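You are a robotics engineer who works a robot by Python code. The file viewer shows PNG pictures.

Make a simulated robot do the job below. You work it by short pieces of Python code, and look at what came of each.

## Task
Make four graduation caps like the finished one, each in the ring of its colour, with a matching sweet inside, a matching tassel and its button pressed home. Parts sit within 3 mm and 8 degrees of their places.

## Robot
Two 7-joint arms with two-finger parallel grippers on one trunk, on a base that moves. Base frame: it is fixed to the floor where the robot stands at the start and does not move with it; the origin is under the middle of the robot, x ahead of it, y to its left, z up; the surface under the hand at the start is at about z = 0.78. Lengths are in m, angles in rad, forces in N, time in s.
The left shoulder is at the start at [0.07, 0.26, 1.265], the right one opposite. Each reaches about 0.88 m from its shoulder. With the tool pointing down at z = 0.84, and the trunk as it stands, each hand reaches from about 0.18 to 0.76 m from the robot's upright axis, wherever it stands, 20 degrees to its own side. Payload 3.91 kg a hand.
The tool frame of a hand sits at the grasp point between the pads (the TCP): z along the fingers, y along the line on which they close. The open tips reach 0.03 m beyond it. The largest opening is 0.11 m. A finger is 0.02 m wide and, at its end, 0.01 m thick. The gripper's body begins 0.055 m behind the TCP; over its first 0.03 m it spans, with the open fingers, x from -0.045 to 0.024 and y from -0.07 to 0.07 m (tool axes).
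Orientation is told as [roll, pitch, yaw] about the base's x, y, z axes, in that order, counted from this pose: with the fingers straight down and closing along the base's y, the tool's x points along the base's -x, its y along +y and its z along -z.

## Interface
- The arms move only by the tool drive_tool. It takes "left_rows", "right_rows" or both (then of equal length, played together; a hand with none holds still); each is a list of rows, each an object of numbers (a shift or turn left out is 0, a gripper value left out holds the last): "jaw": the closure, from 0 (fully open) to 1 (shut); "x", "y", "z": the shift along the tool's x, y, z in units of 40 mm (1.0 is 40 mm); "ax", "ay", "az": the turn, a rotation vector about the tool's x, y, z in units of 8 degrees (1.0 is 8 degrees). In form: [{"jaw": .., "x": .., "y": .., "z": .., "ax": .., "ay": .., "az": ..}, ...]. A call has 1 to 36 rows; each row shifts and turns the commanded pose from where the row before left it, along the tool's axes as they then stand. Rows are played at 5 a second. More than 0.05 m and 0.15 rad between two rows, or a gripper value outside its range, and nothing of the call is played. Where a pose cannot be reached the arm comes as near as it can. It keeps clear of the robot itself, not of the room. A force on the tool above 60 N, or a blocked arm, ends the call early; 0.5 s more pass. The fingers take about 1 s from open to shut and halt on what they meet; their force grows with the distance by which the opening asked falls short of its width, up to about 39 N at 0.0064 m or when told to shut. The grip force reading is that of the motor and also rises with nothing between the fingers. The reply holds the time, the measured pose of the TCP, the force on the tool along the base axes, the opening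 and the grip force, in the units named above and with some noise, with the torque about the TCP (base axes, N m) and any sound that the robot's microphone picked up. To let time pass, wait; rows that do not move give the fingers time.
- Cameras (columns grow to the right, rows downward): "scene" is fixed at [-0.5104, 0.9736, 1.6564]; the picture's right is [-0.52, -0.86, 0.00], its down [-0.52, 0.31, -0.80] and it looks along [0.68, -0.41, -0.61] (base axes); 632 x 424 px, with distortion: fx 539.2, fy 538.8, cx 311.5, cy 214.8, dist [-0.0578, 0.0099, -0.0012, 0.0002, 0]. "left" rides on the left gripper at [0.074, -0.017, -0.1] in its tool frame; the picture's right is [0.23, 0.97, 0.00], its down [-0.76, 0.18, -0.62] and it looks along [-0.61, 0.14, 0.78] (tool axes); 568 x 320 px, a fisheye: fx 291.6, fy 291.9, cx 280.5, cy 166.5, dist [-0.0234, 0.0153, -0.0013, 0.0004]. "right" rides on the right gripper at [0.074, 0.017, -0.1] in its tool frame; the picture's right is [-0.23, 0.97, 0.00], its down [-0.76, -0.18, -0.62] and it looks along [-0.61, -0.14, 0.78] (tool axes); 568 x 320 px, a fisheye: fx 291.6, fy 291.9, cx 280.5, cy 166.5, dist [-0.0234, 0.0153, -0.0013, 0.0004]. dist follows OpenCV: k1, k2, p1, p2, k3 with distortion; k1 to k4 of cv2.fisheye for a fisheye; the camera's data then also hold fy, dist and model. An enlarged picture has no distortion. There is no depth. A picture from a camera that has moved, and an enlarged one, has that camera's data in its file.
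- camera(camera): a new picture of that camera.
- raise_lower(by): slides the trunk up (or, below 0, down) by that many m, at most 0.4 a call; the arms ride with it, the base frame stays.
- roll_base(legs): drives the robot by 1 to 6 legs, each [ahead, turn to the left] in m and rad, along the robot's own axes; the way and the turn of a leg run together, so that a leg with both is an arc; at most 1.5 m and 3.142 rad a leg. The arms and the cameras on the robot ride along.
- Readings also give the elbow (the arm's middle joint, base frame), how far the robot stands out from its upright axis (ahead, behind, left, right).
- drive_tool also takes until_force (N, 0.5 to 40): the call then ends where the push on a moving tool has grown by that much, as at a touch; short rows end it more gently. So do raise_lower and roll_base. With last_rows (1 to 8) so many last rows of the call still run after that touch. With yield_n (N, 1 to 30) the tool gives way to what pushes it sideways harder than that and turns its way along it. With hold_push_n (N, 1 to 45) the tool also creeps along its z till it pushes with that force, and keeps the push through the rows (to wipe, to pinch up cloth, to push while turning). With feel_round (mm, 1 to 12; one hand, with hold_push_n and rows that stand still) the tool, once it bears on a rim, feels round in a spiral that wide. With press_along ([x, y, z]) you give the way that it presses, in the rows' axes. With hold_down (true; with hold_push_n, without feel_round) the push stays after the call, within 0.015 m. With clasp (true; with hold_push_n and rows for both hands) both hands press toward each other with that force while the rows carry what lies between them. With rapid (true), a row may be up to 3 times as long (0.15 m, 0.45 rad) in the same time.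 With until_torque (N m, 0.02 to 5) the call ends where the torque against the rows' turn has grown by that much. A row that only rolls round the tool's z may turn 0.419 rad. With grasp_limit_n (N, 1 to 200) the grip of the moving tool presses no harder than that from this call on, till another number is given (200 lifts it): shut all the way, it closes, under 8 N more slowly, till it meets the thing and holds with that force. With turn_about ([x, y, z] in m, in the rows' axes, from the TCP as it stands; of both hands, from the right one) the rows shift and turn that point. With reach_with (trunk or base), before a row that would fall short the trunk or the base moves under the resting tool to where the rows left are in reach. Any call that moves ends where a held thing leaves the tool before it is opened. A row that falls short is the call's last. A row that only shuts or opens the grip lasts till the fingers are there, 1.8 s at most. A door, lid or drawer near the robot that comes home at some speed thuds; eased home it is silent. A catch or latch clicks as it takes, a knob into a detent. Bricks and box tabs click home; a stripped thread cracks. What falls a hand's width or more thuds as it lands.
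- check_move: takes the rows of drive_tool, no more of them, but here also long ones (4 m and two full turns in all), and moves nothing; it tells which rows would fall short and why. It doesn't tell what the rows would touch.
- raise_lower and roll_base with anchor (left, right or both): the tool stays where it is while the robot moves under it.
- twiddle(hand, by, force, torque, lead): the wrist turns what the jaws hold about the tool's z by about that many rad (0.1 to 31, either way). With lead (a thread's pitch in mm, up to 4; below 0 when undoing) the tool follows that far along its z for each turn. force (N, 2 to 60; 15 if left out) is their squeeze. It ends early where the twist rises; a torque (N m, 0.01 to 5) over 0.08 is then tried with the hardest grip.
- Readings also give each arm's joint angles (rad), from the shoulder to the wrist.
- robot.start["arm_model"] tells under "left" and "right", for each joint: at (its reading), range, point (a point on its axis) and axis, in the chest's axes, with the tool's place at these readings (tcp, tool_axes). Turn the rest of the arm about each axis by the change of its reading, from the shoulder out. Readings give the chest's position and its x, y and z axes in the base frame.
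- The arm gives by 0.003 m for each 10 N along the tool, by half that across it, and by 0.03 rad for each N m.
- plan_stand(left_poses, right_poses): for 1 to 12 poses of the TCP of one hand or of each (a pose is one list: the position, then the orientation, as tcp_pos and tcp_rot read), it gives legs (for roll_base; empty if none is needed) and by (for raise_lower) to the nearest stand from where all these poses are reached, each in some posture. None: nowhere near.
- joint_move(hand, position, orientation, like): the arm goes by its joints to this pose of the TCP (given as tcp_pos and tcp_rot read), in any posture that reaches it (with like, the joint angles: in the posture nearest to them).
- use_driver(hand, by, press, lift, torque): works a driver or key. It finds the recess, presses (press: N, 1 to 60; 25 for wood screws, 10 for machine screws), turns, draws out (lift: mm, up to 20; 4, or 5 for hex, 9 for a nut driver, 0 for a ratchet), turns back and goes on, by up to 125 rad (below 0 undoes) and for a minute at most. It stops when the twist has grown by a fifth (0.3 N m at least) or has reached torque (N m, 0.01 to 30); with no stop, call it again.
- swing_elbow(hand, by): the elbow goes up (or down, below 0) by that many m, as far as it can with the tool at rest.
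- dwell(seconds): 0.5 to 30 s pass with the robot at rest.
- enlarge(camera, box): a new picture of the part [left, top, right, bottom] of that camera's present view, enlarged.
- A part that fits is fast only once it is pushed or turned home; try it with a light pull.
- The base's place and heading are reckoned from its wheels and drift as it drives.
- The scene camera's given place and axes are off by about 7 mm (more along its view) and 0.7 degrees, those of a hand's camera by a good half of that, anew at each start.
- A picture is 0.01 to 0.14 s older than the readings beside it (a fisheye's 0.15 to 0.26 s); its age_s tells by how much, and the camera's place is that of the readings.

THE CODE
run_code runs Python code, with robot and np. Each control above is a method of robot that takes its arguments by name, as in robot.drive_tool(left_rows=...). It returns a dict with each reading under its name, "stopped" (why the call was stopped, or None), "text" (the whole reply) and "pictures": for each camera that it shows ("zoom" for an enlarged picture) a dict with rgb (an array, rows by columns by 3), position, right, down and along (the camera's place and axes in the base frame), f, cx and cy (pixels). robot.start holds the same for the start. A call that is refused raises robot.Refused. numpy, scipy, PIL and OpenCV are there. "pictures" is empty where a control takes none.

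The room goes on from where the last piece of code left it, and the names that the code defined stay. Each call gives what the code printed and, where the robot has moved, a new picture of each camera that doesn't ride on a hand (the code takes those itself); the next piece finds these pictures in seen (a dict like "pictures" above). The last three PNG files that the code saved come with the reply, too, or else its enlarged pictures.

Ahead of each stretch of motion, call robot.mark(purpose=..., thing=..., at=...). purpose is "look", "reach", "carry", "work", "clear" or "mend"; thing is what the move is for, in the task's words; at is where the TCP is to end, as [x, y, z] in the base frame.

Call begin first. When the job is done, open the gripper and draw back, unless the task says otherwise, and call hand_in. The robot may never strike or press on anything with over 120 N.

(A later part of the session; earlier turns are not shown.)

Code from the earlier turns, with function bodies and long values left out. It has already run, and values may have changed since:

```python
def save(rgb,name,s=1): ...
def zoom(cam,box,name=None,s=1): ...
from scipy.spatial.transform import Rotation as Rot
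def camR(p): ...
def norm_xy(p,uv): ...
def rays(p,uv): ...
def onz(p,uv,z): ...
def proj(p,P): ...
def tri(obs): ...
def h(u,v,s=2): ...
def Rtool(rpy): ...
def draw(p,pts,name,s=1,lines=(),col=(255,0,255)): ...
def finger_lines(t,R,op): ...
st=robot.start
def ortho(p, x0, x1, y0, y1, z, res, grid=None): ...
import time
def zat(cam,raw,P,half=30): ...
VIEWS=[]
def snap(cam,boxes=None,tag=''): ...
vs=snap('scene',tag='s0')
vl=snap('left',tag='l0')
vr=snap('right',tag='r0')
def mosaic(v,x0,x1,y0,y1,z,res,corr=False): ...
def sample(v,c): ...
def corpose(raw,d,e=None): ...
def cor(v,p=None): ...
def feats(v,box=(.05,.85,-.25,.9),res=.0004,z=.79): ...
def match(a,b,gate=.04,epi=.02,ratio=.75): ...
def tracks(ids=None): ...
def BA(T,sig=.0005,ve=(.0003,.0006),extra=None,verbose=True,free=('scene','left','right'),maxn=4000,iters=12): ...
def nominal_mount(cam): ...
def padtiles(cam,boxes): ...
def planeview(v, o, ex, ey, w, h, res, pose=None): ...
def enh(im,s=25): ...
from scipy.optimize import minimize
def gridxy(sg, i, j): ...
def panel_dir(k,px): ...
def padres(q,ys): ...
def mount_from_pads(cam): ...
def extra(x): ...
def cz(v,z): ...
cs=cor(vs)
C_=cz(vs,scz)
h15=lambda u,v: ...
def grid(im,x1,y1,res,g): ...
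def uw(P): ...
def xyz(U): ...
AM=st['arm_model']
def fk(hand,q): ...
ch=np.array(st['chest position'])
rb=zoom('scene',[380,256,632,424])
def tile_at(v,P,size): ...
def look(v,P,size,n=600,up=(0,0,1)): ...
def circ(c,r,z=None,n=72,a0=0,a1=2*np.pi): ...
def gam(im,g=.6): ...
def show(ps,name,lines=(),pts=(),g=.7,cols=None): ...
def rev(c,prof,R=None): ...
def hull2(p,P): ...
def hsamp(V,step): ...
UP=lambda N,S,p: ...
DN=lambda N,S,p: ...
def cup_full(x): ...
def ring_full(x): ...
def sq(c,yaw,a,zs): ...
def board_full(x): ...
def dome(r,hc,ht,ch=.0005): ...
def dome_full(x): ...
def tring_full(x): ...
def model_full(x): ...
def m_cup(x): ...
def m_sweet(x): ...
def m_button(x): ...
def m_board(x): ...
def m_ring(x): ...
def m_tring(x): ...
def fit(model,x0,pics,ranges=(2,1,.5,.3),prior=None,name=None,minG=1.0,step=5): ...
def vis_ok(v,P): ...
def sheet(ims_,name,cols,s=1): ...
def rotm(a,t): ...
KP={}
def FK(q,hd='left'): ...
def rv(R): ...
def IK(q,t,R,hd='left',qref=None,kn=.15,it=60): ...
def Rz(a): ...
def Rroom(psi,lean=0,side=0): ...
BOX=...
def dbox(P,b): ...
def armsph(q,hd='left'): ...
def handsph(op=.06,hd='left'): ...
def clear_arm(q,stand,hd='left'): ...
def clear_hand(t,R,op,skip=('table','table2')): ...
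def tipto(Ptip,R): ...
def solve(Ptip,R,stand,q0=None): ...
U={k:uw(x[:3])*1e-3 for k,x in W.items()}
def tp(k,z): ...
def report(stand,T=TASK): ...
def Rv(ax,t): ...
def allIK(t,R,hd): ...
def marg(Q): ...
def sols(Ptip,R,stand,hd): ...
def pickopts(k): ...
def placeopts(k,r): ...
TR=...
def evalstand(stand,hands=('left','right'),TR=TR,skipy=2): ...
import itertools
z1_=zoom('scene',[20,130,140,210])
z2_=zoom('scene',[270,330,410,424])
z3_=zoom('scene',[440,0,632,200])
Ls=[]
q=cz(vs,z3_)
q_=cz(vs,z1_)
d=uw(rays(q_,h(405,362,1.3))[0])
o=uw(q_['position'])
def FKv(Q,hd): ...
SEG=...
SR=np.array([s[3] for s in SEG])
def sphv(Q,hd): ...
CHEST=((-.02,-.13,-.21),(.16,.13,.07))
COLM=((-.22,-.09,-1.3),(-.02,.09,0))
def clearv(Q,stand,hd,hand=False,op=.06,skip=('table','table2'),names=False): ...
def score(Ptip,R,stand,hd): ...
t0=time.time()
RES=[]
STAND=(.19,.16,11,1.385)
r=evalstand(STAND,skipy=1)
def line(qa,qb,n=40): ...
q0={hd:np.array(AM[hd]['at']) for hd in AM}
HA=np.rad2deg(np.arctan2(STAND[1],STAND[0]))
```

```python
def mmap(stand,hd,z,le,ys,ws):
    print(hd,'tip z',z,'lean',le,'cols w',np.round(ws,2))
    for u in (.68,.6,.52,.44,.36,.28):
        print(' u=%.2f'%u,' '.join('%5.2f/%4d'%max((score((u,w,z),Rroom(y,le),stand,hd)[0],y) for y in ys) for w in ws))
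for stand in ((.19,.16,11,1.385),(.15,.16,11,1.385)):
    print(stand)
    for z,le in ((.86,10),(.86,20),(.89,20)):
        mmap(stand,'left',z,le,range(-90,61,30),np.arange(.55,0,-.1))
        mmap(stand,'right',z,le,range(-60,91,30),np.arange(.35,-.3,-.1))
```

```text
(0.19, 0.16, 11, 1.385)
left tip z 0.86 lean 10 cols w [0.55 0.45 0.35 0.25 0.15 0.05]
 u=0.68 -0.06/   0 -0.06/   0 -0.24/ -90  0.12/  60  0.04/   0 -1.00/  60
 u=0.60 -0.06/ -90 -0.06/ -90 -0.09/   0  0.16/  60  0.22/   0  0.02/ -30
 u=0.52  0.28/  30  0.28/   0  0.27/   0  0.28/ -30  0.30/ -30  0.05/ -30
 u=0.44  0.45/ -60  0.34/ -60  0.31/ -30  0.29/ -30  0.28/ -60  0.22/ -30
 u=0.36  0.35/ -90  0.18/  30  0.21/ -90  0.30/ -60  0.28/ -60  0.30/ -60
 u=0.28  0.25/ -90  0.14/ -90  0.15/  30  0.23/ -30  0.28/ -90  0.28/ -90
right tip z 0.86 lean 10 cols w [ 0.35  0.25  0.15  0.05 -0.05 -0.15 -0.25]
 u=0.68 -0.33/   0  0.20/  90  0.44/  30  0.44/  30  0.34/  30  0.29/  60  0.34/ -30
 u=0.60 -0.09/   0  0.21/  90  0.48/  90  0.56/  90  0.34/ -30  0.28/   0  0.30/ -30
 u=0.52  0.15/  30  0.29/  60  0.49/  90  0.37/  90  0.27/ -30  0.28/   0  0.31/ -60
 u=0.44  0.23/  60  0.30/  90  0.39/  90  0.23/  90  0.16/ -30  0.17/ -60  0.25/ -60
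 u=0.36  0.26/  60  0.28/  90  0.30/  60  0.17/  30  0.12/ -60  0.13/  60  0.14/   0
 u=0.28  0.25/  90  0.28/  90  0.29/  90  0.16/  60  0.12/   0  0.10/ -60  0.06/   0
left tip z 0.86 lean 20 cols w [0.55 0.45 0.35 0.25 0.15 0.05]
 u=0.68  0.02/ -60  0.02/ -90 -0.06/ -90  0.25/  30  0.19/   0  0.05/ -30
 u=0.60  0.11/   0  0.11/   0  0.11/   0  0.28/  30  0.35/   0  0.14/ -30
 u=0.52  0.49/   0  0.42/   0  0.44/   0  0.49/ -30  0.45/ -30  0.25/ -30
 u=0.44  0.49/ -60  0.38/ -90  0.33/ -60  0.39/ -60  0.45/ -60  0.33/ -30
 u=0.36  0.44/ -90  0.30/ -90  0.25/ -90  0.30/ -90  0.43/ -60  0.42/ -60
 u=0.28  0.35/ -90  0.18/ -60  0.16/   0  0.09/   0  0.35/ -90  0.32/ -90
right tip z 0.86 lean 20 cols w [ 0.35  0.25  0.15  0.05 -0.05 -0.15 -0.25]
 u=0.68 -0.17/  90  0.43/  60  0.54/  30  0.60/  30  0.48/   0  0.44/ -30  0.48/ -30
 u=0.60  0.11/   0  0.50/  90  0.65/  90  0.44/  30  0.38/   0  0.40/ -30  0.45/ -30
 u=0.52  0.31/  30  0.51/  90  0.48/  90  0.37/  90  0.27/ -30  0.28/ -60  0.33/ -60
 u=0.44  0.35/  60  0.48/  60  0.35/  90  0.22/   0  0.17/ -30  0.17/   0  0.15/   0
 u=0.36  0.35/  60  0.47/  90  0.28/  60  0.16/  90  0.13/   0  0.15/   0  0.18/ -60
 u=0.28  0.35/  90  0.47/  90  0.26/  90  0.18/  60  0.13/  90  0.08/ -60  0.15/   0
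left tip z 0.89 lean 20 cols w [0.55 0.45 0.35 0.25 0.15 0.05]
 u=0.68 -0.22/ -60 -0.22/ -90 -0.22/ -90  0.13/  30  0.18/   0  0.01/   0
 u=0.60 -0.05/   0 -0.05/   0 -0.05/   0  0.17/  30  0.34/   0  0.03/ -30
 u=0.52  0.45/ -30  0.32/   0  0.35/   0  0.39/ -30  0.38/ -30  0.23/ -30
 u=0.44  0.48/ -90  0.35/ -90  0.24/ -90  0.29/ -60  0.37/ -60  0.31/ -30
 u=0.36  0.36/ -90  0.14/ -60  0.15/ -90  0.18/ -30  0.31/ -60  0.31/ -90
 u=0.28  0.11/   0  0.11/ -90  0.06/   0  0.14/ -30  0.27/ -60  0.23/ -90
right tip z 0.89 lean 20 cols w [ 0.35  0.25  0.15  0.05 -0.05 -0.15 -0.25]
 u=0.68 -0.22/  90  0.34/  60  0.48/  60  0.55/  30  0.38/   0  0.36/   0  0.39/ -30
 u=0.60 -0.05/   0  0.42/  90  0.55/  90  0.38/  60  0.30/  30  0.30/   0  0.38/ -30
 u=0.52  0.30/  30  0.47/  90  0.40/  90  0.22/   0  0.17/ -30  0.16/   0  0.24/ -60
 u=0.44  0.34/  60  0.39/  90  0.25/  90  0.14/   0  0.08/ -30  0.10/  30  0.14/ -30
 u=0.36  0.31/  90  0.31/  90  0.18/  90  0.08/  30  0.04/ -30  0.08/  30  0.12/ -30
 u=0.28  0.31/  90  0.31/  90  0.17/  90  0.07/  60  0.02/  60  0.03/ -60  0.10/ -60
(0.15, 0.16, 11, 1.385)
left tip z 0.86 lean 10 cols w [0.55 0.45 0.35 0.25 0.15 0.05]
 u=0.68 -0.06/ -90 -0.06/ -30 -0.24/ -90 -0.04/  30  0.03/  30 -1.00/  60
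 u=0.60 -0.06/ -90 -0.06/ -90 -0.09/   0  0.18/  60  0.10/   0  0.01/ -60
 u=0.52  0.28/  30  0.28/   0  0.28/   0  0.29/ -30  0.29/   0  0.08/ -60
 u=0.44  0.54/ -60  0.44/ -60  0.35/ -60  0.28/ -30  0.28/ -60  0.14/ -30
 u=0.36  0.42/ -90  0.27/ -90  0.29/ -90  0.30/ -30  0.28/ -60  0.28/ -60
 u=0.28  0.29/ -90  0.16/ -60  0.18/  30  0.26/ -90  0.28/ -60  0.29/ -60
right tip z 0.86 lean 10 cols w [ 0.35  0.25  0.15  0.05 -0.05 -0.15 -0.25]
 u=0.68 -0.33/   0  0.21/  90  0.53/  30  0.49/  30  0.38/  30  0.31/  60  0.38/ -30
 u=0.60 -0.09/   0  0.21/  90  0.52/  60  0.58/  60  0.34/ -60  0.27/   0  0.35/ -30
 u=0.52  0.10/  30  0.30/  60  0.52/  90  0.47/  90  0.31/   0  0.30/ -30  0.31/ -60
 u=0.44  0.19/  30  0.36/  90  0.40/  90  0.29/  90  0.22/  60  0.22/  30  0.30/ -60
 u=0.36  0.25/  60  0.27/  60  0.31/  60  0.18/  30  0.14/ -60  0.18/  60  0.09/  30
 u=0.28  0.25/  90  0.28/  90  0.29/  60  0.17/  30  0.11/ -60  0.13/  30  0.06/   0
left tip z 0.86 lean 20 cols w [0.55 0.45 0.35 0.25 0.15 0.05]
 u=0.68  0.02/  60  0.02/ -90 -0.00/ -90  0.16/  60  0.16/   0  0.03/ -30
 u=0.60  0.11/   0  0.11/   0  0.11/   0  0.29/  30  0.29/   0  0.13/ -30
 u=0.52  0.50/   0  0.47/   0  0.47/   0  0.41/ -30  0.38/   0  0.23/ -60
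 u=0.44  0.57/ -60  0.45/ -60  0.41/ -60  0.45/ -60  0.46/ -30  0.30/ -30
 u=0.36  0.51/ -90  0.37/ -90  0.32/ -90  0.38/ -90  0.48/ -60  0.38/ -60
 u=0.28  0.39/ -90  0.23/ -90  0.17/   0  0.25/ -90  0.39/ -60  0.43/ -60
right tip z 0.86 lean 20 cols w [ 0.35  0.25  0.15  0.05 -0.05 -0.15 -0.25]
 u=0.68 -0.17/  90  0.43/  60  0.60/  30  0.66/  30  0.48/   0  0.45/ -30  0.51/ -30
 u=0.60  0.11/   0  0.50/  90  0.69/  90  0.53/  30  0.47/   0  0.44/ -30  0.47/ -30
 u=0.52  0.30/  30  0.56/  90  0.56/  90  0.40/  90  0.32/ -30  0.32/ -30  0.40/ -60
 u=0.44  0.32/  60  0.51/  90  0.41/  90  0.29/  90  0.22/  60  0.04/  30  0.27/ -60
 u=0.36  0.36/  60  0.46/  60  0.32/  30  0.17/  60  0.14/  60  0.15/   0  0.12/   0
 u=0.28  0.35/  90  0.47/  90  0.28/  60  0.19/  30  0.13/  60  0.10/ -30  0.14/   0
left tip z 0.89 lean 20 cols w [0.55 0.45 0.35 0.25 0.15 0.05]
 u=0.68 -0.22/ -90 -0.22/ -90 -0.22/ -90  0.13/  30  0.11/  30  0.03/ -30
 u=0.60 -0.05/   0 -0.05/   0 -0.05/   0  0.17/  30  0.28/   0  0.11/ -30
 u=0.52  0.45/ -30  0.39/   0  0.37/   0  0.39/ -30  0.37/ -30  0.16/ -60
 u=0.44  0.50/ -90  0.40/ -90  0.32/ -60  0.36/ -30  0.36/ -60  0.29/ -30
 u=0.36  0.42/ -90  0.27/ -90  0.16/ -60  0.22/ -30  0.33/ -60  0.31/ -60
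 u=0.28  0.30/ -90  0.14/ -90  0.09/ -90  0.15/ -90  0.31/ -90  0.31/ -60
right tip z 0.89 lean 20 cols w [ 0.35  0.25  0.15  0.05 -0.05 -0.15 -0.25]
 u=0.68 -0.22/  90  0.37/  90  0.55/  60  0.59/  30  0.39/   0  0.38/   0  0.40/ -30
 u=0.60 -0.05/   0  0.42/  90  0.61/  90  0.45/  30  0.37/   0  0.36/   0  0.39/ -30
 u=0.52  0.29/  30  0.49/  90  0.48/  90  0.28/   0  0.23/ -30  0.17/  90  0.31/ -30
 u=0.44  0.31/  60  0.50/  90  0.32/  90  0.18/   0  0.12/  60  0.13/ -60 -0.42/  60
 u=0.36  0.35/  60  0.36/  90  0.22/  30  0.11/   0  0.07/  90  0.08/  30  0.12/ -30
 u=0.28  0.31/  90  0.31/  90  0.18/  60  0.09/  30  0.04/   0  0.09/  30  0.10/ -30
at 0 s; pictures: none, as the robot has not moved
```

```python
STAND=(.15,.17,10,1.39)
r=evalstand(STAND,skipy=1)
for k,_ in TR: print(k,[tuple(map(float,r[k,hd])) for hd in('left','right')])
def spread(P,psi,le,hd,stand=None):
    stand=stand or STAND
    Q=sols(P,Rroom(psi,le),stand,hd)
    if len(Q)==0: return 'none'
    m=marg(Q).min(1); c=clearv(Q,stand,hd); el=FKv(Q,hd)[2][:,3]@Rz(stand[2]).T+[stand[0],stand[1],stand[3]]
    i=np.argmax(m); o=np.argsort(el[:,1])
    return 'best m %.2f clr %.3f q %s el %s | w-range %.2f..%.2f z %.2f..%.2f minclr %.3f'%(m[i],c[i],Q[i].round(2),el[i].round(2),el[:,1].min(),el[:,1].max(),el[:,2].min(),el[:,2].max(),c.min())
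for k,z,psi,le,hd in (('cup_white',.79,30,15,'right'),('cup_white',.83,30,15,'right'),('cup_white',.83,60,15,'right'),('bd4',.78,-4,10,'right'),('bd4',.84,-4,10,'right'),('bd4',.84,-94,10,'right'),('sw_blue',.78,-80,15,'right'),('sw_blue',.84,-80,15,'right'),('cup_red',.79,-15,15,'right'),('bd3',.78,7,15,'right'),
   ('bd1',.78,-3,20,'left'),('bd1',.81,-3,20,'left'),('cup_blue',.79,-30,20,'left'),('cup_blue',.83,-30,20,'left'),('sw_white',.78,-60,15,'left'),('sw_white',.84,-60,15,'left'),('cup_green',.79,-30,15,'left'),('cup_green',.86,-30,15,'left')):
    print(k,z,psi,le,spread(tp(k,z),psi,le,hd))
```

```text
cup_red [(-1.0,), (0.45, 20.0, -60.0, 90.0)]
cup_green [(0.66, 20.0, -60.0, -45.0), (0.08, 20.0, 75.0, 90.0)]
cup_blue [(0.47, 20.0, -15.0, -60.0), (-1.0,)]
cup_white [(-1.0,), (0.46, 20.0, 45.0, 0.0)]
sw_red [(-1.0,), (0.42, 20.0, -15.0, 45.0)]
sw_green [(0.51, 20.0, 0.0, -30.0), (0.05, 20.0, 15.0, 90.0)]
sw_blue [(-1.0,), (0.58, 20.0, -90.0, 120.0)]
sw_white [(0.25, 20.0, -105.0, -45.0), (-1.0,)]
ts_red [(-1.0,), (0.28, 10.0, 0.0, 5.0)]
ts_green [(-1.0,), (0.29, 10.0, 0.0, 5.0)]
ts_blue [(-1.0,), (0.33, 10.0, 0.0, 5.0)]
ts_white [(-1.0,), (0.34, 10.0, 0.0, 5.0)]
bd1 [(0.33, 20.0, -3.0, 5.0), (-1.0,)]
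bd2 [(0.41, 20.0, 5.0, 5.0), (0.5, 20.0, 95.0, 95.0)]
bd3 [(-1.0,), (0.43, 20.0, 7.0, 95.0)]
bd4 [(-1.0,), (0.46, 10.0, -94.0, 95.0)]
bt1 [(0.39, 10.0, 15.0, -30.0), (0.08, 10.0, 75.0, 30.0)]
bt2 [(0.21, 10.0, 45.0, -45.0), (0.22, 10.0, 45.0, 90.0)]
bt3 [(0.33, 10.0, -30.0, -15.0), (0.5, 10.0, 45.0, 90.0)]
bt4 [(-1.0,), (0.46, 10.0, 30.0, 120.0)]
cup_white 0.79 30 15 best m 0.45 clr 0.120 q [-0.59  0.15  0.32  2.06 -0.99 -1.06  0.48] el [ 0.09 -0.17  1.06] | w-range -0.38..0.04 z 1.04..1.21 minclr -0.079
cup_white 0.83 30 15 best m 0.30 clr 0.019 q [-0.59  0.51  0.05  2.21 -1.05 -1.04  1.02] el [ 0.14 -0.28  1.1 ] | w-range -0.39..-0.22 z 1.07..1.23 minclr -0.090
cup_white 0.83 60 15 best m 0.34 clr -0.040 q [-0.48  0.75 -0.14  2.17 -1.07 -0.84  0.78] el [ 0.21 -0.34  1.13] | w-range -0.40..0.09 z 1.03..1.25 minclr -0.097
bd4 0.78 -4 10 best m 0.54 clr -0.062 q [-0.6   0.82 -0.17  1.98 -0.64 -0.9   1.5 ] el [ 0.19 -0.36  1.16] | w-range -0.41..0.06 z 1.02..1.25 minclr -0.105
bd4 0.84 -4 10 best m 0.34 clr -0.094 q [-0.61  0.97 -0.14  2.18 -0.87 -0.93  1.86] el [ 0.22 -0.4   1.19] | w-range -0.42..0.06 z 1.03..1.29 minclr -0.122
bd4 0.84 -94 10 best m 0.36 clr -0.054 q [ 1.01  1.05 -2.16  2.16 -0.9  -0.84 -1.92] el [ 0.48 -0.36  1.26] | w-range -0.38..0.08 z 1.03..1.26 minclr -0.076
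sw_blue 0.78 -80 15 best m 0.59 clr 0.030 q [-0.53  0.19  0.62  1.87 -0.87 -1.3   1.98] el [ 0.12 -0.19  1.06] | w-range -0.41..0.04 z 1.02..1.26 minclr -0.111
sw_blue 0.84 -80 15 best m 0.43 clr 0.065 q [-0.48  0.07  0.42  2.09  0.82 -1.58  0.42] el [ 0.12 -0.14  1.04] | w-range -0.43..0.00 z 1.01..1.31 minclr -0.125
cup_red 0.79 -15 15 best m 0.73 clr -0.081 q [-0.3   0.97 -0.3   1.78 -0.71 -0.77  1.8 ] el [ 0.28 -0.38  1.17] | w-range -0.40..0.02 z 1.01..1.29 minclr -0.103
bd3 0.78 7 15 best m 0.90 clr -0.031 q [ 0.86  0.97 -1.66  1.24 -0.54 -0.21  1.8 ] el [ 0.49 -0.33  1.23] | w-range -0.34..-0.04 z 1.03..1.28 minclr -0.034
bd1 0.78 -3 20 best m 0.85 clr -0.040 q [ 1.    0.48 -1.71  0.89 -0.59 -0.18  1.68] el [0.44 0.64 1.2 ] | w-range 0.42..0.64 z 1.06..1.24 minclr -0.072
bd1 0.81 -3 20 best m 0.83 clr -0.052 q [ 1.06  0.54 -1.72  1.02 -0.64 -0.23  1.74] el [0.43 0.66 1.22] | w-range 0.40..0.66 z 1.06..1.28 minclr -0.086
cup_blue 0.79 -30 20 best m 0.85 clr -0.030 q [ 1.    0.53 -1.72  1.19 -0.61 -0.24  1.38] el [0.42 0.65 1.2 ] | w-range 0.35..0.65 z 1.04..1.27 minclr -0.073
cup_blue 0.83 -30 20 best m 0.77 clr -0.057 q [ 1.05  0.59 -1.69  1.32 -0.7  -0.29  1.44] el [0.42 0.67 1.22] | w-range 0.35..0.67 z 1.04..1.31 minclr -0.089
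sw_white 0.78 -60 15 best m 0.54 clr 0.120 q [-0.61  0.82 -0.17  1.97 -0.82 -0.63  0.18] el [0.   0.69 1.16] | w-range 0.31..0.78 z 1.03..1.24 minclr -0.001
sw_white 0.84 -60 15 best m 0.33 clr 0.127 q [-0.67  0.92 -0.09  2.18 -0.95 -0.65  0.42] el [0.   0.71 1.19] | w-range 0.33..0.80 z 1.04..1.27 minclr 0.021
cup_green 0.79 -30 15 best m 0.67 clr 0.096 q [ 0.5   0.77 -1.3   1.84 -0.78 -0.8   1.38] el [0.28 0.7  1.14] | w-range 0.30..0.71 z 1.01..1.25 minclr -0.010
cup_green 0.86 -30 15 best m 0.45 clr 0.062 q [ 0.87  0.81 -1.64  2.07 -0.91 -0.78  1.8 ] el [0.34 0.73 1.21] | w-range 0.31..0.73 z 1.01..1.30 minclr -0.002
at 0 s; pictures: none, as the robot has not moved
```

```python
HA=np.rad2deg(np.arctan2(STAND[1],STAND[0])); print(HA)
ss=[(STAND[0]*a,STAND[1]*a,HA,STAND[3]) for a in np.linspace(0,1,6)]+[(STAND[0],STAND[1],a,STAND[3]) for a in np.linspace(HA,STAND[2],6)]
CAND={}
for hd,P,psis,le in (('left',tp('cup_green',.86)-[.015,0,0],(-45,-30,-15,0),15),('right',tp('cup_white',.85)-[.0,0,0],(0,15,30,45,60),15)):
    out=[]
    for psi in psis:
        Q=sols(P,Rroom(psi,le),STAND,hd)
        if len(Q)==0: continue
        m=marg(Q).min(1); cd=np.min([clearv(Q,s_,hd,True,.11,()) for s_ in ss],0)
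        for q,mm,c in zip(Q,m,cd):
            if mm<.12 or c<.02: continue
            L=line(q0[hd],q); d=clearv(L,(0,0,HA,STAND[3]),hd,True,.11,(),True); k=min(d,key=lambda k:d[k].min()); T,R,Pn=FKv(L,hd)
            dev=np.linalg.norm(np.cross(T-T[0],(T[-1]-T[0])/np.linalg.norm(T[-1]-T[0])),axis=1).max()
            out.append((psi,q,mm,c,k,d[k].min(),dev,T[:,2].min()-min(T[0,2],T[-1,2]),Pn[-1,3]))
    CAND[hd]=out
    for o in out[::max(1,len(out)//22)]: print(hd,o[0],o[1].round(2),'m %.2f drive %.3f path %s %.3f dev %.2f sink %.3f'%o[2:8],o[8].round(2))
for hd in q0:
    ds=[clearv(q0[hd],(0,0,a,STAND[3]),hd,True,.11,(),True) for a in np.linspace(-15.6,HA,30)]; print(hd,'turn',sorted((round(float(d[k][0]),3),k,i) for i,d in enumerate(ds) for k in d)[:4])
```

```text
48.57633437499735
left -45 [-0.11  0.17 -0.39  2.06  1.24 -1.83 -1.74] m 0.17 drive 0.080 path self 0.118 dev 0.24 sink -0.002 [ 0.06  0.31 -0.38]
left -45 [-0.19 -0.02 -0.12  2.08  0.8  -1.79 -1.62] m 0.22 drive 0.076 path self 0.076 dev 0.23 sink -0.003 [ 0.03  0.25 -0.38]
left -45 [-0.2  -0.18  0.1   2.09  0.41 -1.77 -1.5 ] m 0.22 drive 0.040 path self 0.040 dev 0.23 sink -0.003 [ 0.02  0.2  -0.37]
left -45 [ 0.36  0.75 -0.86  2.05 -1.33 -0.79  1.38] m 0.14 drive 0.072 path self 0.127 dev 0.21 sink 0.000 [ 0.19  0.5  -0.27]
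left -45 [ 0.86  0.85 -1.64  2.08 -0.87 -0.7   1.5 ] m 0.44 drive 0.071 path self 0.127 dev 0.19 sink 0.000 [ 0.27  0.53 -0.18]
left -45 [ 1.27  0.72 -2.3   2.09 -0.48 -0.66  1.62] m 0.27 drive 0.069 path self 0.127 dev 0.17 sink 0.000 [ 0.35  0.49 -0.11]
left -30 [-0.18  0.1  -0.31  2.1   1.03 -1.72 -1.38] m 0.28 drive 0.080 path self 0.101 dev 0.22 sink -0.001 [ 0.03  0.29 -0.38]
left -30 [-0.23 -0.06 -0.09  2.11  0.64 -1.7  -1.26] m 0.31 drive 0.066 path self 0.066 dev 0.22 sink -0.002 [ 0.01  0.23 -0.37]
left -30 [-0.24 -0.2   0.11  2.12  0.28 -1.68 -1.14] m 0.20 drive 0.035 path self 0.035 dev 0.22 sink -0.002 [ 0.01  0.19 -0.37]
left -30 [ 0.36  0.74 -0.89  2.08 -1.34 -0.89  1.68] m 0.12 drive 0.077 path self 0.127 dev 0.21 sink 0.000 [ 0.19  0.5  -0.27]
left -30 [ 0.85  0.83 -1.65  2.1  -0.89 -0.81  1.8 ] m 0.41 drive 0.076 path self 0.127 dev 0.20 sink 0.000 [ 0.28  0.52 -0.18]
left -30 [ 1.25  0.7  -2.28  2.11 -0.52 -0.77  1.92] m 0.29 drive 0.074 path self 0.127 dev 0.18 sink 0.000 [ 0.35  0.49 -0.12]
left -15 [-0.17  0.19 -0.46  2.11  1.1  -1.66 -1.02] m 0.35 drive 0.080 path self 0.118 dev 0.21 sink 0.000 [ 0.03  0.32 -0.37]
left -15 [-0.24  0.06 -0.26  2.13  0.74 -1.63 -0.9 ] m 0.37 drive 0.080 path self 0.093 dev 0.20 sink -0.001 [ 0.01  0.28 -0.37]
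left -15 [-0.28 -0.06 -0.08  2.13  0.4  -1.62 -0.78] m 0.34 drive 0.066 path self 0.066 dev 0.20 sink -0.001 [-0.    0.24 -0.37]
left -15 [-0.29 -0.17  0.09  2.14  0.07 -1.61 -0.66] m 0.23 drive 0.041 path self 0.041 dev 0.20 sink -0.002 [-0.01  0.2  -0.37]
left -15 [ 0.64  0.78 -1.34  2.11 -1.16 -0.94  2.1 ] m 0.31 drive 0.076 path self 0.127 dev 0.21 sink 0.000 [ 0.25  0.51 -0.23]
left -15 [ 1.07  0.74 -1.99  2.12 -0.8  -0.88  2.22] m 0.39 drive 0.074 path self 0.127 dev 0.19 sink 0.000 [ 0.33  0.49 -0.16]
left 0 [-0.03  0.4  -0.83  2.11  1.33 -1.64 -0.6 ] m 0.13 drive 0.080 path self 0.116 dev 0.19 sink 0.000 [ 0.08  0.39 -0.36]
left 0 [-0.17  0.28 -0.57  2.13  0.94 -1.61 -0.48] m 0.39 drive 0.080 path self 0.119 dev 0.19 sink 0.000 [ 0.03  0.35 -0.37]
left 0 [-0.24  0.19 -0.38  2.14  0.62 -1.59 -0.36] m 0.38 drive 0.080 path self 0.120 dev 0.19 sink 0.000 [ 0.01  0.32 -0.37]
left 0 [-0.29  0.09 -0.22  2.14  0.3  -1.58 -0.24] m 0.37 drive 0.080 path self 0.099 dev 0.19 sink -0.000 [-0.01  0.29 -0.37]
left 0 [-0.3  -0.01 -0.06  2.14 -0.   -1.58 -0.12] m 0.37 drive 0.077 path self 0.077 dev 0.19 sink -0.001 [-0.01  0.25 -0.37]
left 0 [-0.3  -0.11  0.09  2.14 -0.31 -1.58  0.  ] m 0.29 drive 0.055 path self 0.055 dev 0.19 sink -0.002 [-0.01  0.22 -0.37]
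left 0 [-0.27 -0.22  0.25  2.14 -0.62 -1.59  0.12] m 0.18 drive 0.033 path self 0.033 dev 0.20 sink -0.002 [ 0.    0.19 -0.37]
left 0 [ 0.82  0.72 -1.6   2.12 -1.19 -0.99  2.58] m 0.27 drive 0.068 path self 0.127 dev 0.22 sink -0.001 [ 0.29  0.49 -0.21]
left 0 [ 1.19  0.61 -2.18  2.13 -0.83 -0.93  2.7 ] m 0.30 drive 0.067 path self 0.127 dev 0.20 sink -0.002 [ 0.36  0.46 -0.14]
right 60 [-0.44 -0.1   0.19  2.24  1.16 -1.82 -2.22] m 0.19 drive 0.058 path self 0.038 dev 0.40 sink 0.000 [-0.06 -0.23 -0.35]
left turn [(-0.022, 'h_shelf', 0), (-0.011, 'shelf', 0), (-0.009, 'h_shelf', 1), (0.0, 'shelf', 1)]
right turn [(0.014, 'rightwall', 0), (0.018, 'rightwall', 1), (0.02, 'rightwall', 2), (0.021, 'h_shelf', 19)]
at 0 s; pictures: none, as the robot has not moved
```

```python
o=uw(cs['position'])
for px in ((215,355),(47,22)):
    d=uw(rays(cs,h(*px))[0]); print([ (o+d*(w_-o[1])/d[1]).round(3) for w_ in (.72,.735,.75)])
hd='right'
for P,psis,le in ((tp('cup_white',.85),(-30,0,15,30,45,60),15),(tp('cup_white',.85),(-30,0,15,30,45,60),5),((.5,-.18,.87),(-30,-15,0,15,30),15)):
    out=[]
    for psi in psis:
        Q=sols(P,Rroom(psi,le),STAND,hd)
        if len(Q)==0: continue
        m=marg(Q).min(1); cd=np.min([clearv(Q,s_,hd,True,.11,()) for s_ in ss],0)
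        for q,mm,c in zip(Q,m,cd):
            if mm<.1 or c<.0: continue
            L=line(q0[hd],q); d=clearv(L,(0,0,HA,STAND[3]),hd,True,.11,(),True); k=min(d,key=lambda k:d[k].min()); T,R,Pn=FKv(L,hd)
            dev=np.linalg.norm(np.cross(T-T[0],(T[-1]-T[0])/np.linalg.norm(T[-1]-T[0])),axis=1).max()
            out.append((psi,q,mm,c,k,d[k].min(),dev,T[:,2].min()-min(T[0,2],T[-1,2]),Pn[-1,3]))
    print(P,le)
    for o in out[::max(1,len(out)//16)]: print(hd,o[0],o[1].round(2),'m %.2f drive %.3f path %s %.3f dev %.2f sink %.3f'%o[2:8],o[8].round(2))
```

```text
[array([0.613, 0.72 , 1.118]), array([0.577, 0.735, 1.14 ]), array([0.542, 0.75 , 1.163])]
[array([0.779, 0.72 , 1.392]), array([0.736, 0.735, 1.403]), array([0.694, 0.75 , 1.414])]
[ 0.4162 -0.0983  0.85  ] 15
right 60 [-0.44 -0.1   0.19  2.24  1.16 -1.82 -2.22] m 0.19 drive 0.058 path self 0.038 dev 0.40 sink 0.000 [-0.06 -0.23 -0.35]
[ 0.4162 -0.0983  0.85  ] 5
right -30 [-0.5  -0.25  0.42  2.28 -0.33 -1.65  0.54] m 0.15 drive 0.023 path self 0.014 dev 0.43 sink 0.000 [-0.08 -0.18 -0.34]
right 0 [-0.56 -0.04  0.11  2.29  0.31 -1.65 -0.24] m 0.22 drive 0.058 path self 0.046 dev 0.40 sink 0.000 [-0.1  -0.25 -0.34]
right 15 [-0.5  -0.25  0.36  2.28  0.08 -1.65 -0.6 ] m 0.15 drive 0.023 path self 0.014 dev 0.44 sink 0.000 [-0.08 -0.18 -0.34]
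right 30 [-0.52 -0.13  0.21  2.28  0.37 -1.68 -0.96] m 0.23 drive 0.050 path self 0.032 dev 0.42 sink 0.000 [-0.09 -0.22 -0.34]
right 45 [-0.45  0.37 -0.4   2.27  1.25 -1.72 -1.32] m 0.22 drive 0.001 path rightwall 0.001 dev 0.32 sink 0.000 [-0.06 -0.39 -0.33]
right 45 [-0.49 -0.21  0.31  2.27  0.28 -1.71 -1.26] m 0.19 drive 0.033 path self 0.021 dev 0.43 sink 0.000 [-0.08 -0.19 -0.34]
right 60 [-0.5  -0.12  0.2   2.26  0.46 -1.73 -1.56] m 0.25 drive 0.054 path self 0.035 dev 0.41 sink 0.000 [-0.08 -0.22 -0.35]
(0.5, -0.18, 0.87) 15
right -30 [-0.34  0.51 -0.36  2.2   1.31 -1.64 -0.06] m 0.16 drive 0.003 path rightwall 0.003 dev 0.27 sink 0.000 [-0.02 -0.44 -0.33]
right -30 [-0.4   0.34 -0.12  2.21  0.97 -1.62  0.  ] m 0.31 drive 0.018 path rightwall 0.018 dev 0.30 sink 0.000 [-0.04 -0.38 -0.34]
right -30 [-0.42  0.19  0.07  2.21  0.68 -1.61  0.06] m 0.30 drive 0.043 path rightwall 0.043 dev 0.33 sink 0.000 [-0.05 -0.33 -0.35]
right -30 [-0.41  0.07  0.22  2.21  0.42 -1.6   0.12] m 0.30 drive 0.070 path h_shelf 0.036 dev 0.35 sink 0.000 [-0.05 -0.29 -0.36]
right -30 [-0.38 -0.04  0.36  2.21  0.18 -1.6   0.18] m 0.30 drive 0.076 path h_shelf 0.021 dev 0.37 sink 0.000 [-0.04 -0.26 -0.36]
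right -30 [-0.33 -0.14  0.51  2.22 -0.06 -1.6   0.24] m 0.26 drive 0.055 path h_shelf 0.009 dev 0.38 sink 0.000 [-0.03 -0.22 -0.36]
right -30 [-0.27 -0.23  0.66  2.21 -0.3  -1.6   0.3 ] m 0.17 drive 0.036 path h_shelf -0.005 dev 0.39 sink 0.000 [-0.01 -0.19 -0.37]
right -15 [-0.37  0.18  0.03  2.2   1.1  -1.64 -0.6 ] m 0.31 drive 0.057 path h_shelf 0.011 dev 0.32 sink 0.000 [-0.04 -0.33 -0.36]
right -15 [-0.36  0.02  0.22  2.21  0.79 -1.62 -0.54] m 0.30 drive 0.090 path h_shelf -0.001 dev 0.35 sink 0.000 [-0.04 -0.28 -0.36]
right -15 [-0.33 -0.11  0.39  2.21  0.52 -1.61 -0.48] m 0.30 drive 0.061 path h_shelf -0.011 dev 0.38 sink 0.000 [-0.02 -0.23 -0.37]
right -15 [-0.28 -0.21  0.55  2.21  0.27 -1.61 -0.42] m 0.19 drive 0.038 path h_shelf -0.025 dev 0.40 sink 0.000 [-0.01 -0.2  -0.37]
right 0 [-0.31  0.04  0.23  2.19  1.08 -1.69 -1.08] m 0.31 drive 0.083 path h_shelf -0.014 dev 0.35 sink 0.000 [-0.02 -0.28 -0.37]
right 0 [-0.27 -0.13  0.44  2.2   0.75 -1.67 -1.02] m 0.27 drive 0.056 path h_shelf -0.028 dev 0.38 sink 0.000 [-0.   -0.22 -0.37]
right 0 [-0.21 -0.25  0.61  2.2   0.48 -1.66 -0.96] m 0.15 drive 0.031 path h_shelf -0.047 dev 0.40 sink 0.000 [ 0.02 -0.18 -0.37]
right 15 [-0.26 -0.03  0.36  2.17  1.03 -1.77 -1.44] m 0.24 drive 0.074 path h_shelf -0.028 dev 0.35 sink 0.000 [-0.   -0.26 -0.37]
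right 15 [-0.2  -0.18  0.57  2.18  0.72 -1.75 -1.38] m 0.22 drive 0.046 path h_shelf -0.045 dev 0.38 sink 0.000 [ 0.02 -0.21 -0.37]
right 15 [-0.11 -0.3   0.77  2.18  0.43 -1.74 -1.32] m 0.10 drive 0.021 path h_shelf -0.067 dev 0.40 sink 0.000 [ 0.05 -0.17 -0.37]
right 30 [-0.24 -0.02  0.4   2.14  1.05 -1.86 -1.74] m 0.15 drive 0.070 path h_shelf -0.029 dev 0.34 sink 0.000 [ 0.01 -0.27 -0.37]
right 30 [-0.17 -0.16  0.59  2.15  0.75 -1.84 -1.68] m 0.17 drive 0.054 path h_shelf -0.049 dev 0.37 sink 0.000 [ 0.03 -0.22 -0.38]
right 30 [-0.09 -0.27  0.79  2.16  0.47 -1.83 -1.62] m 0.13 drive 0.029 path h_shelf -0.064 dev 0.39 sink 0.000 [ 0.06 -0.18 -0.37]
at 0 s; pictures: none, as the robot has not moved
```

```python
BOX['shelf']=((.562,.275,1.119),(.8,.765,1.14))
for i,(u_,z_) in enumerate(((.573,1.2),(.61,1.26),(.645,1.32),(.68,1.4),(.72,1.6))): BOX['poster%d'%i]=((u_,.29,1.13),(.8,.75,z_))
def pathinfo(qa,qb,hd,stand,n=25):
    L=line(qa,qb,n); c=clearv(L,stand,hd,True,.11,()).min(); T=FKv(L,hd)[0]; e=T[-1]-T[0]
    s=np.clip((T-T[0])@e/(e@e),0,1); dev=np.linalg.norm(T-T[0]-s[:,None]*e,axis=1).max()
    return c,dev,T[:,2].min()-min(T[0,2],T[-1,2])
hd='right'; S0=(0,0,HA,STAND[3])
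qg=np.array([-.52,-.05,.15,2.2,.2,-1.6,-.6])
def driveclr(q,hd): return min(clearv(q,s_,hd,True,.11,())[0] for s_ in ss[::1])
def cost(q):
    c,dev,sk=pathinfo(q0[hd],q,hd,S0,15); dc=driveclr(q,hd); m=marg(q).min(); T,R,_=FKv(q,hd)
    return np.sum((q-qg)**2*[1,1,1,1,.5,.5,.1])+200*(max(0,dev-.175)**2*4+max(0,.05-c)**2*10+max(0,.05-dc)**2*10+max(0,.2-m)**2+max(0,-.03-sk)**2*10+max(0,.9-T[0,2]-STAND[3])**2*10)
t0=time.time()
for seed in ([-.34,.51,-.36,2.2,1.0,-1.64,-.06],[0,.8,-1,2.1,0,-1,0],[0,.5,-.5,2.2,-.5,-.8,-1]):
    o=minimize(cost,seed,method='SLSQP',options=dict(maxiter=40,eps=1e-3)); q=o.x
    T,R,Pn=FKv(q,hd); print(o.fun.round(2),q.round(2),np.round(pathinfo(q0[hd],q,hd,S0),3),round(driveclr(q,hd),3),T[0].round(2),R[0][:,2].round(2),Pn[0,3].round(2),time.time()-t0)
```

```text
4.09 [-0.06  0.6  -0.49  1.97  0.57 -1.82 -0.08] [0.055 0.226 0.   ] 0.029 [ 0.36 -0.41 -0.5 ] [ 0.05 -0.38 -0.92] [ 0.08 -0.46 -0.32] 2.585923671722412
1.51 [-0.25 -0.02 -0.77  1.98 -0.61 -0.99 -0.58] [0.048 0.178 0.   ] 0.066 [ 0.22  0.14 -0.44] [ 0.16  0.76 -0.63] [-0.   -0.23 -0.37] 4.335530757904053
1.52 [-0.31  0.06 -0.83  2.01 -0.63 -1.17 -0.52] [0.049 0.181 0.   ] 0.068 [ 0.16  0.1  -0.48] [ 0.05  0.61 -0.79] [-0.03 -0.26 -0.37] 6.370502233505249
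at 0 s; pictures: none, as the robot has not moved
```

```python
def pickq(P,psi,le,hd,near,stand=None):
    Q=sols(P,Rroom(psi,le),stand or STAND,hd); return Q[np.argmin(((Q-near)**2).sum(1))]
qR=pickq(tp('cup_white',.845),10,5,'right',[-.56,-.04,.11,2.29,.2,-1.65,-.24]); print(qR,driveclr(qR,'right'),marg(qR).min())
qL=pickq(tp('cup_green',.86)-[.015,0,0],0,15,'left',[-.27,.13,-.29,2.14,.4,-1.58,-.3]); print(qL,driveclr(qL,'left'),pathinfo(q0['left'],qL,'left',S0))
def cost2(q):
    a=pathinfo(q0['right'],q,'right',S0,13); b=pathinfo(q,qR,'right',S0,13); m=marg(q).min()
    T=FKv(np.vstack([line(q0['right'],q,8),line(q,qR,8)]),'right')[0]
    return np.sum((q-q0['right'])**2)*.1+np.sum((q-qR)**2)*.1+3*np.linalg.norm(np.diff(T,axis=0),axis=1).sum()+sum(300*(max(0,x[1]-.15)**2*4+max(0,.07-x[0])**2*10+max(0,-.02-x[2])**2*10) for x in (a,b))+100*max(0,.15-m)**2+300*max(0,T[:,1].max()-.03)**2
for seed in ((q0['right']+qR)/2,[0.4,.6,-1.3,2.1,-.5,-.6,-1.5],[0.8,.8,-1.6,2.1,-.8,-.3,-1.5]):
    o=minimize(cost2,seed,method='SLSQP',options=dict(maxiter=60,eps=1e-3)); q=o.x
    T,R,Pn=FKv(q,'right'); print(o.fun.round(2),q.round(2),np.round(pathinfo(q0['right'],q,'right',S0),3),np.round(pathinfo(q,qR,'right',S0),3),T[0].round(2),R[0][:,2].round(2),Pn[0,3].round(2))
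```

```text
[-0.5018 -0.2601  0.3705  2.2689  0.0308 -1.6312 -0.48  ] 0.02154263052351591 0.14129342241650877
[-0.2673  0.1372 -0.3003  2.1403  0.4586 -1.5873 -0.3   ] 0.07977759708677856 (np.float64(0.10981651700529015), np.float64(0.1862640640546726), np.float64(0.0))
11.31 [ 0.87  0.27 -1.44  1.94 -1.3  -1.74 -1.74] [ 0.098  0.094 -0.02 ] [0.022 0.075 0.   ] [ 0.5  -0.06 -0.36] [ 0.88  0.03 -0.48] [ 0.36 -0.33 -0.24]
11.31 [ 0.91  0.34 -1.39  1.99 -1.24 -1.62 -1.71] [ 0.098  0.108 -0.02 ] [0.022 0.081 0.   ] [ 0.52 -0.08 -0.35] [ 0.86  0.05 -0.51] [ 0.36 -0.36 -0.22]
13.27 [ 1.08  0.6  -0.89  2.14 -0.98 -0.76 -1.38] [ 0.069  0.124 -0.032] [0.006 0.1   0.   ] [ 0.58 -0.09 -0.14] [ 0.72  0.57 -0.41] [ 0.37 -0.45 -0.14]
at 0 s; pictures: none, as the robot has not moved
```

```python
Q7=np.linspace(-3,3,301)
qR=pickq(tp('cup_white',.845),5,7,'right',[-.56,-.04,.11,2.29,.25,-1.65,-.3]); print(qR,driveclr(qR,'right'),marg(qR).min())
qV=np.array([.87,.27,-1.44,1.94,-1.25,-1.68,-1.74]); print(pathinfo(q0['right'],qV,'right',S0),pathinfo(qV,qR,'right',S0))
for hd in q0:
    ds=[clearv(q0[hd],(0,0,a,z),hd,True,.11,(),True) for a,z in [(-15.6,z) for z in (1.265,1.3,1.35)]+[(a,STAND[3]) for a in np.linspace(-15.6,HA,30)]]; print(hd,'turn',sorted((round(float(d[k][0]),3),k,i) for i,d in enumerate(ds) for k in d)[:5])
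LOG=[]; ST=dict(st)
def rec(r,what=''):
    global ST
    d={k:v for k,v in r.items() if k!='pictures'}; d['what']=what
    if 'left_tcp_pos' in r:
        ST=d
        d['cam']={}
        for hd in('left','right'):
            p=robot.camera(camera=hd)['pictures'][hd]; d['cam'][hd]={k:v for k,v in p.items() if k!='rgb'}
    LOG.append(d); return r
goalL=xyz(tipto(tp('cup_green',.86)-[.015,0,0],Rroom(0,15)))
robot.mark(purpose='reach',thing='green cup of a graduation cap',at=goalL.round(3).tolist())
r=rec(robot.raise_lower(by=STAND[3]-1.2644),'raise'); print(r['text'])
```

```text
[-0.5554 -0.1643  0.2201  2.2752  0.273  -1.579  -0.46  ] 0.044676938657977956 0.2371527902705825
(np.float64(0.09796904523082732), np.float64(0.09282297210721926), np.float64(-0.013955387113252171)) (np.float64(0.044676938657977956), np.float64(0.07988077396453463), np.float64(0.0))
left turn [(-0.011, 'h_poster0', 0), (0.011, 'h_shelf', 0), (0.012, 'h_shelf', 1), (0.019, 'h_poster0', 1), (0.023, 'h_poster0', 2)]
right turn [(0.014, 'rightwall', 0), (0.014, 'rightwall', 1), (0.014, 'rightwall', 2), (0.014, 'rightwall', 3), (0.018, 'rightwall', 4)]
time: 2.1
left_tcp_pos: [0.4302, 0.4074, 1.2537]
left_tcp_rot: [0.0, 0.002, 0.0]
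left_wrist_force: [-0.4, -0.2, -0.1]
left_torque: [0.01, 0.0, -0.01]
left_opening: 0.1098
left_gripper_force: 0.0
left_joint angles: [-0.641, 2.238, 0.67, 2.1, -1.22, 0.401, 2.59]
left_elbow: [0.238, 0.5469, 1.5763]
right_tcp_pos: [0.5572, -0.0086, 1.1518]
right_tcp_rot: [0.0, -0.001, 0.0]
right_wrist_force: [0.8, 0.1, -0.7]
right_torque: [0.02, -0.02, -0.01]
right_opening: 0.1101
right_gripper_force: 0.1
right_joint angles: [2.068, -0.192, -2.443, 1.452, -0.637, 0.585, -3.005]
right_elbow: [0.4042, -0.1687, 1.5446]
trunk travel left (down, up): [-0.901, 0.039]
robot x, y, heading: [0.0043, 0.0012, -0.003]
stands out: [0.603, 0.284, 0.629, 0.326]
chest position: [0.0005, 0.0001, 1.3907]
chest axes: [[1.0, 0.0, -0.0005], [0.0, 1.0, -0.0004], [0.0005, 0.0004, 1.0]]
at 2 s; pictures: scene
```

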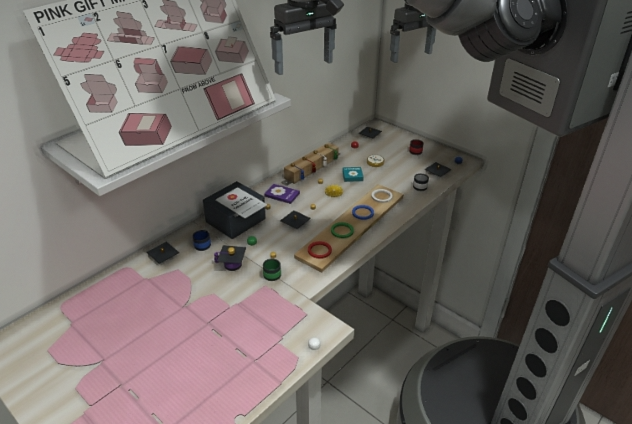

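```python
print(LOG[-1]['cam'])
bx=[[x,y,x+90,y+90] for x in (20,95,170,245,320,395,470) for y in (0,70)]
vl1=snap('left',bx,'l1'); vr1=snap('right',bx,'r1')
for v in (vl1,vr1): feats(v)
for v in (vs,vl,vr): feats(v)
MM={}
def matchall(v,others):
    for o in others:
        if o is v: continue
        m=match(o,v,.06,.004)
        if len(m)>=5: MM[o['id'],v['id']]=m
for i,v in enumerate(VIEWS): matchall(v,VIEWS[:i])
print({k:len(m) for k,m in MM.items()})
out=BA(tracks(),sig=.0002,extra=extra)
for v in VIEWS: print(v['tag'],(v['e']*1e3).round(2))
X=out[0]; pk=X[(X[:,1]>.62)&(X[:,0]<.5)&(X[:,2]<.79)]; print(np.median(pk,0))
```

```text
{'left': {'position': array([0.3563, 0.3873, 1.3533]), 'right': array([-0.2263,  0.9741,  0.0006]), 'down': array([0.7622, 0.1766, 0.6228]), 'along': array([ 0.6066,  0.1414, -0.7823]), 'f': 291.6, 'cx': 280.5, 'cy': 166.5, 'fy': 291.9, 'dist': array([-0.0234,  0.0153, -0.0013,  0.0004]), 'model': 'fisheye', 'age_s': 0.246}, 'right': {'position': array([0.4825, 0.0097, 1.2532]), 'right': array([ 0.2265,  0.974 , -0.001 ]), 'down': array([ 0.7618, -0.1764,  0.6232]), 'along': array([ 0.6069, -0.142 , -0.782 ]), 'f': 291.6, 'cx': 280.5, 'cy': 166.5, 'fy': 291.9, 'dist': array([-0.0234,  0.0153, -0.0013,  0.0004]), 'model': 'fisheye', 'age_s': 0.168}}
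{(0, 1): 422, (0, 2): 129, (1, 2): 132, (0, 3): 403, (1, 3): 582, (2, 3): 132, (0, 4): 172, (1, 4): 168, (2, 4): 264, (3, 4): 199}
scene [-0.65 -2.82  0.83  2.3  10.46  9.23] +- [1.26 1.49 2.3  0.92 0.8  0.9 ]
left [ 1.09 -1.68  7.99  6.34 -3.24  0.99] +- [0.76 0.7  0.69 0.77 0.75 0.73]
right [-1.13 -1.26  2.05 -5.   -5.66 -3.24] +- [0.76 0.71 0.68 0.78 0.76 0.73]
tracks 1043 median ang err mrad 0.06006232046021116 inl 0.9551964744766801
s0 [ 0. -0.  0. -0. -0. -0.]
l0 [ 0.86 -0.16 -0.52 -0.42  0.11 -0.22]
r0 [ 0.24  0.36 -0.37 -0.73 -0.09  1.1 ]
l1 [-0.83  0.27  0.28  0.38  0.39  0.64]
r1 [-0.28 -0.47  0.15  0.14  0.39 -1.37]
[0.252  0.7686 0.7783]
at 2 s; pictures: 216_zoom.png, 217_zoom.png, 218_zoom.png
```

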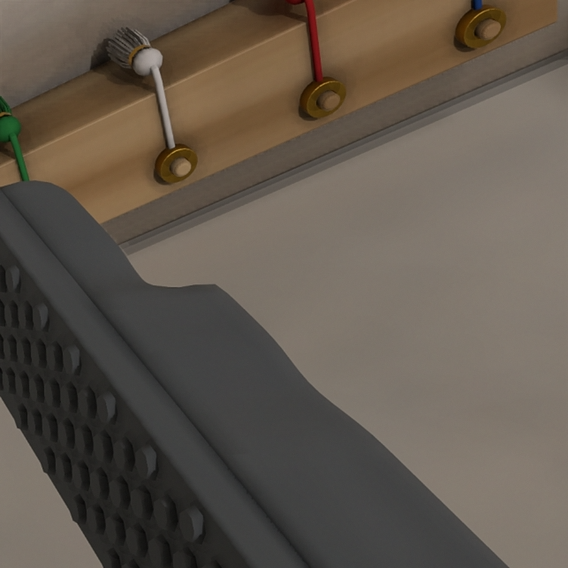

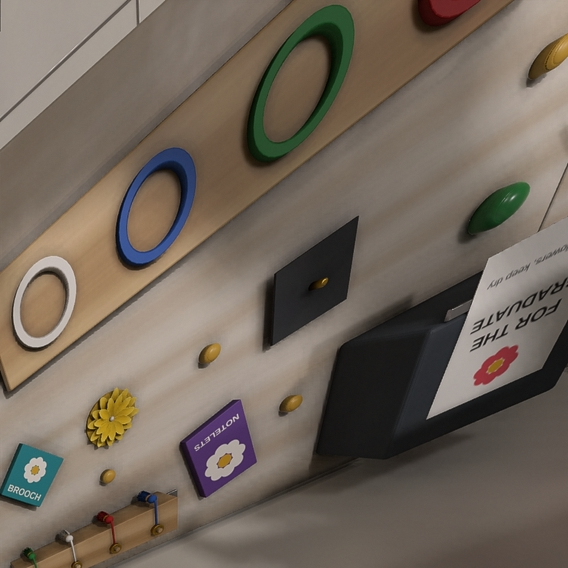

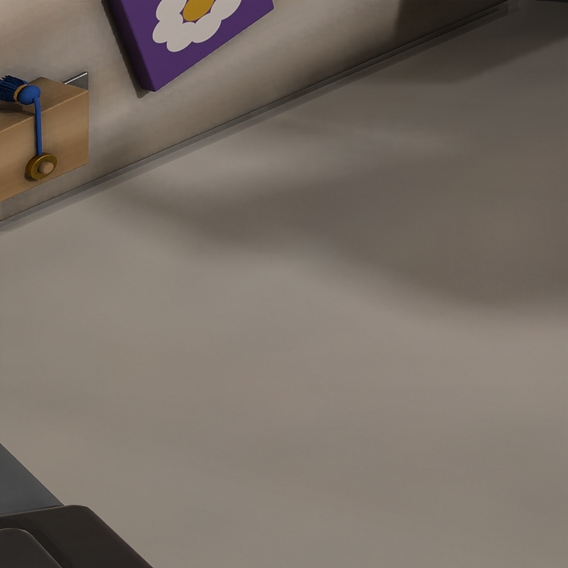

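```python
VE=(.0007,.0011)
out=BA(tracks(),sig=.0002,extra=extra,ve=VE)
r=rec(robot.roll_base(legs=[[0,float(np.deg2rad(HA+15.6)+.003)]]),'turn'); print(r['text'])
```

```text
scene [-1.53 -1.   -4.35  2.49 10.49  9.01] +- [1.43 1.7  3.08 1.04 0.92 1.02]
left [ 1.59 -1.46  7.47  5.75 -3.54  1.07] +- [0.82 0.75 0.75 0.84 0.82 0.81]
right [-1.54 -0.85  2.17 -5.49 -5.15 -3.11] +- [0.81 0.77 0.73 0.84 0.82 0.81]
tracks 1043 median ang err mrad 0.0590362832832029 inl 0.9551964744766801
time: 5.5
left_tcp_pos: [-0.166, 0.5679, 1.2539]
left_tcp_rot: [-0.001, 0.001, 1.099]
left_wrist_force: [-0.2, -0.6, -0.3]
left_torque: [-0.01, -0.01, -0.03]
left_opening: 0.1098
left_gripper_force: 0.1
left_joint angles: [-0.637, 2.239, 0.67, 2.101, -1.22, 0.403, 2.59]
left_elbow: [-0.3777, 0.4622, 1.5755]
right_tcp_pos: [0.2617, 0.4906, 1.1527]
right_tcp_rot: [0.0, -0.001, 1.098]
right_wrist_force: [-0.3, 0.6, 1.1]
right_torque: [0.04, -0.03, -0.04]
right_opening: 0.1101
right_gripper_force: 0.1
right_joint angles: [2.07, -0.19, -2.442, 1.454, -0.637, 0.585, -3.004]
right_elbow: [0.336, 0.2829, 1.5486]
trunk travel left (down, up): [-0.901, 0.039]
robot x, y, heading: [-0.0017, -0.0016, 1.101]
stands out: [0.603, 0.284, 0.627, 0.327]
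chest position: [0.0007, -0.0001, 1.3907]
chest axes: [[0.456, 0.89, -0.0005], [-0.89, 0.456, 0.0005], [0.0007, 0.0002, 1.0]]
at 6 s; pictures: scene
```

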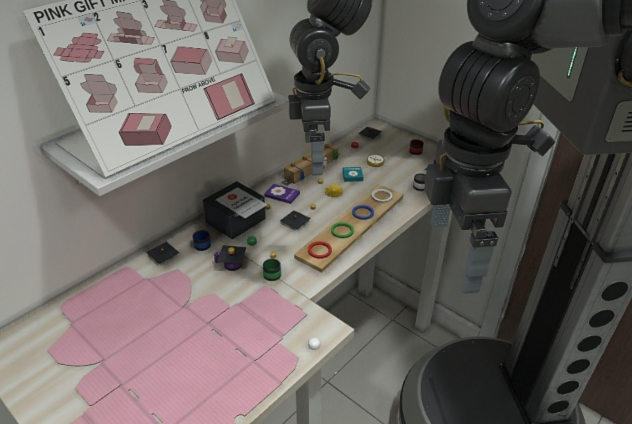

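```python
a=robot.camera(camera='left')['pictures']['left']; b=robot.camera(camera='right')['pictures']['right']
save(np.vstack([a['rgb'],b['rgb']]),'a.png',1.6)
def chestT():
    Ca=Rot.from_matrix(np.array(ST['chest axes']).T).as_matrix(); return np.array(ST['chest position']),Ca
def rpy(R): return Rot.from_matrix(R@np.diag([-1,1,-1.])).as_euler('xyz')
def qpose(q,hd):
    c,Ca=chestT(); T,R,_=FKv(q,hd); return c+Ca@T[0],Ca@R[0]
for hd in('left','right'): 
    t,R=qpose(np.array(ST[hd+'_joint angles']),hd); print(t,rpy(R),ST[hd+'_tcp_pos'])
S0=(0,0,np.rad2deg(1.0985)-15.6,1.3907)
print(pathinfo(q0['right'],qV,'right',S0),pathinfo(qV,qR,'right',S0),pathinfo(q0['left'],qL,'left',S0))
for q,hd in((qV,'right'),(qR,'right'),(qL,'left')):
    t,R=qpose(q,hd); print(t,uw(t),rpy(R))
```

```text
[-0.1659  0.5671  1.2544] [0.0004 0.0005 1.0979] [-0.166, 0.5679, 1.2539]
[0.2614 0.49   1.1526] [0.0007 0.0008 1.0969] [0.2617, 0.4906, 1.1527]
(np.float64(0.09796904523082732), np.float64(0.09282297210721926), np.float64(-0.013955387113252171)) (np.float64(0.044676938657977956), np.float64(0.07988077396453463), np.float64(0.0)) (np.float64(0.10981651700529015), np.float64(0.1862640640546726), np.float64(0.0))
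[0.2781 0.4176 1.0175] [0.3801 0.3275 1.0175] [ 0.9931  0.2674 -0.5866]
[0.3732 0.0472 0.8757] [ 0.3722 -0.0549  0.8757] [ 0.0005 -0.1216  1.01  ]
[-0.0478  0.4072  0.8898] [0.0635 0.4051 0.8898] [ 0.0004 -0.2612  0.9227]
at 6 s; pictures: a.png
```

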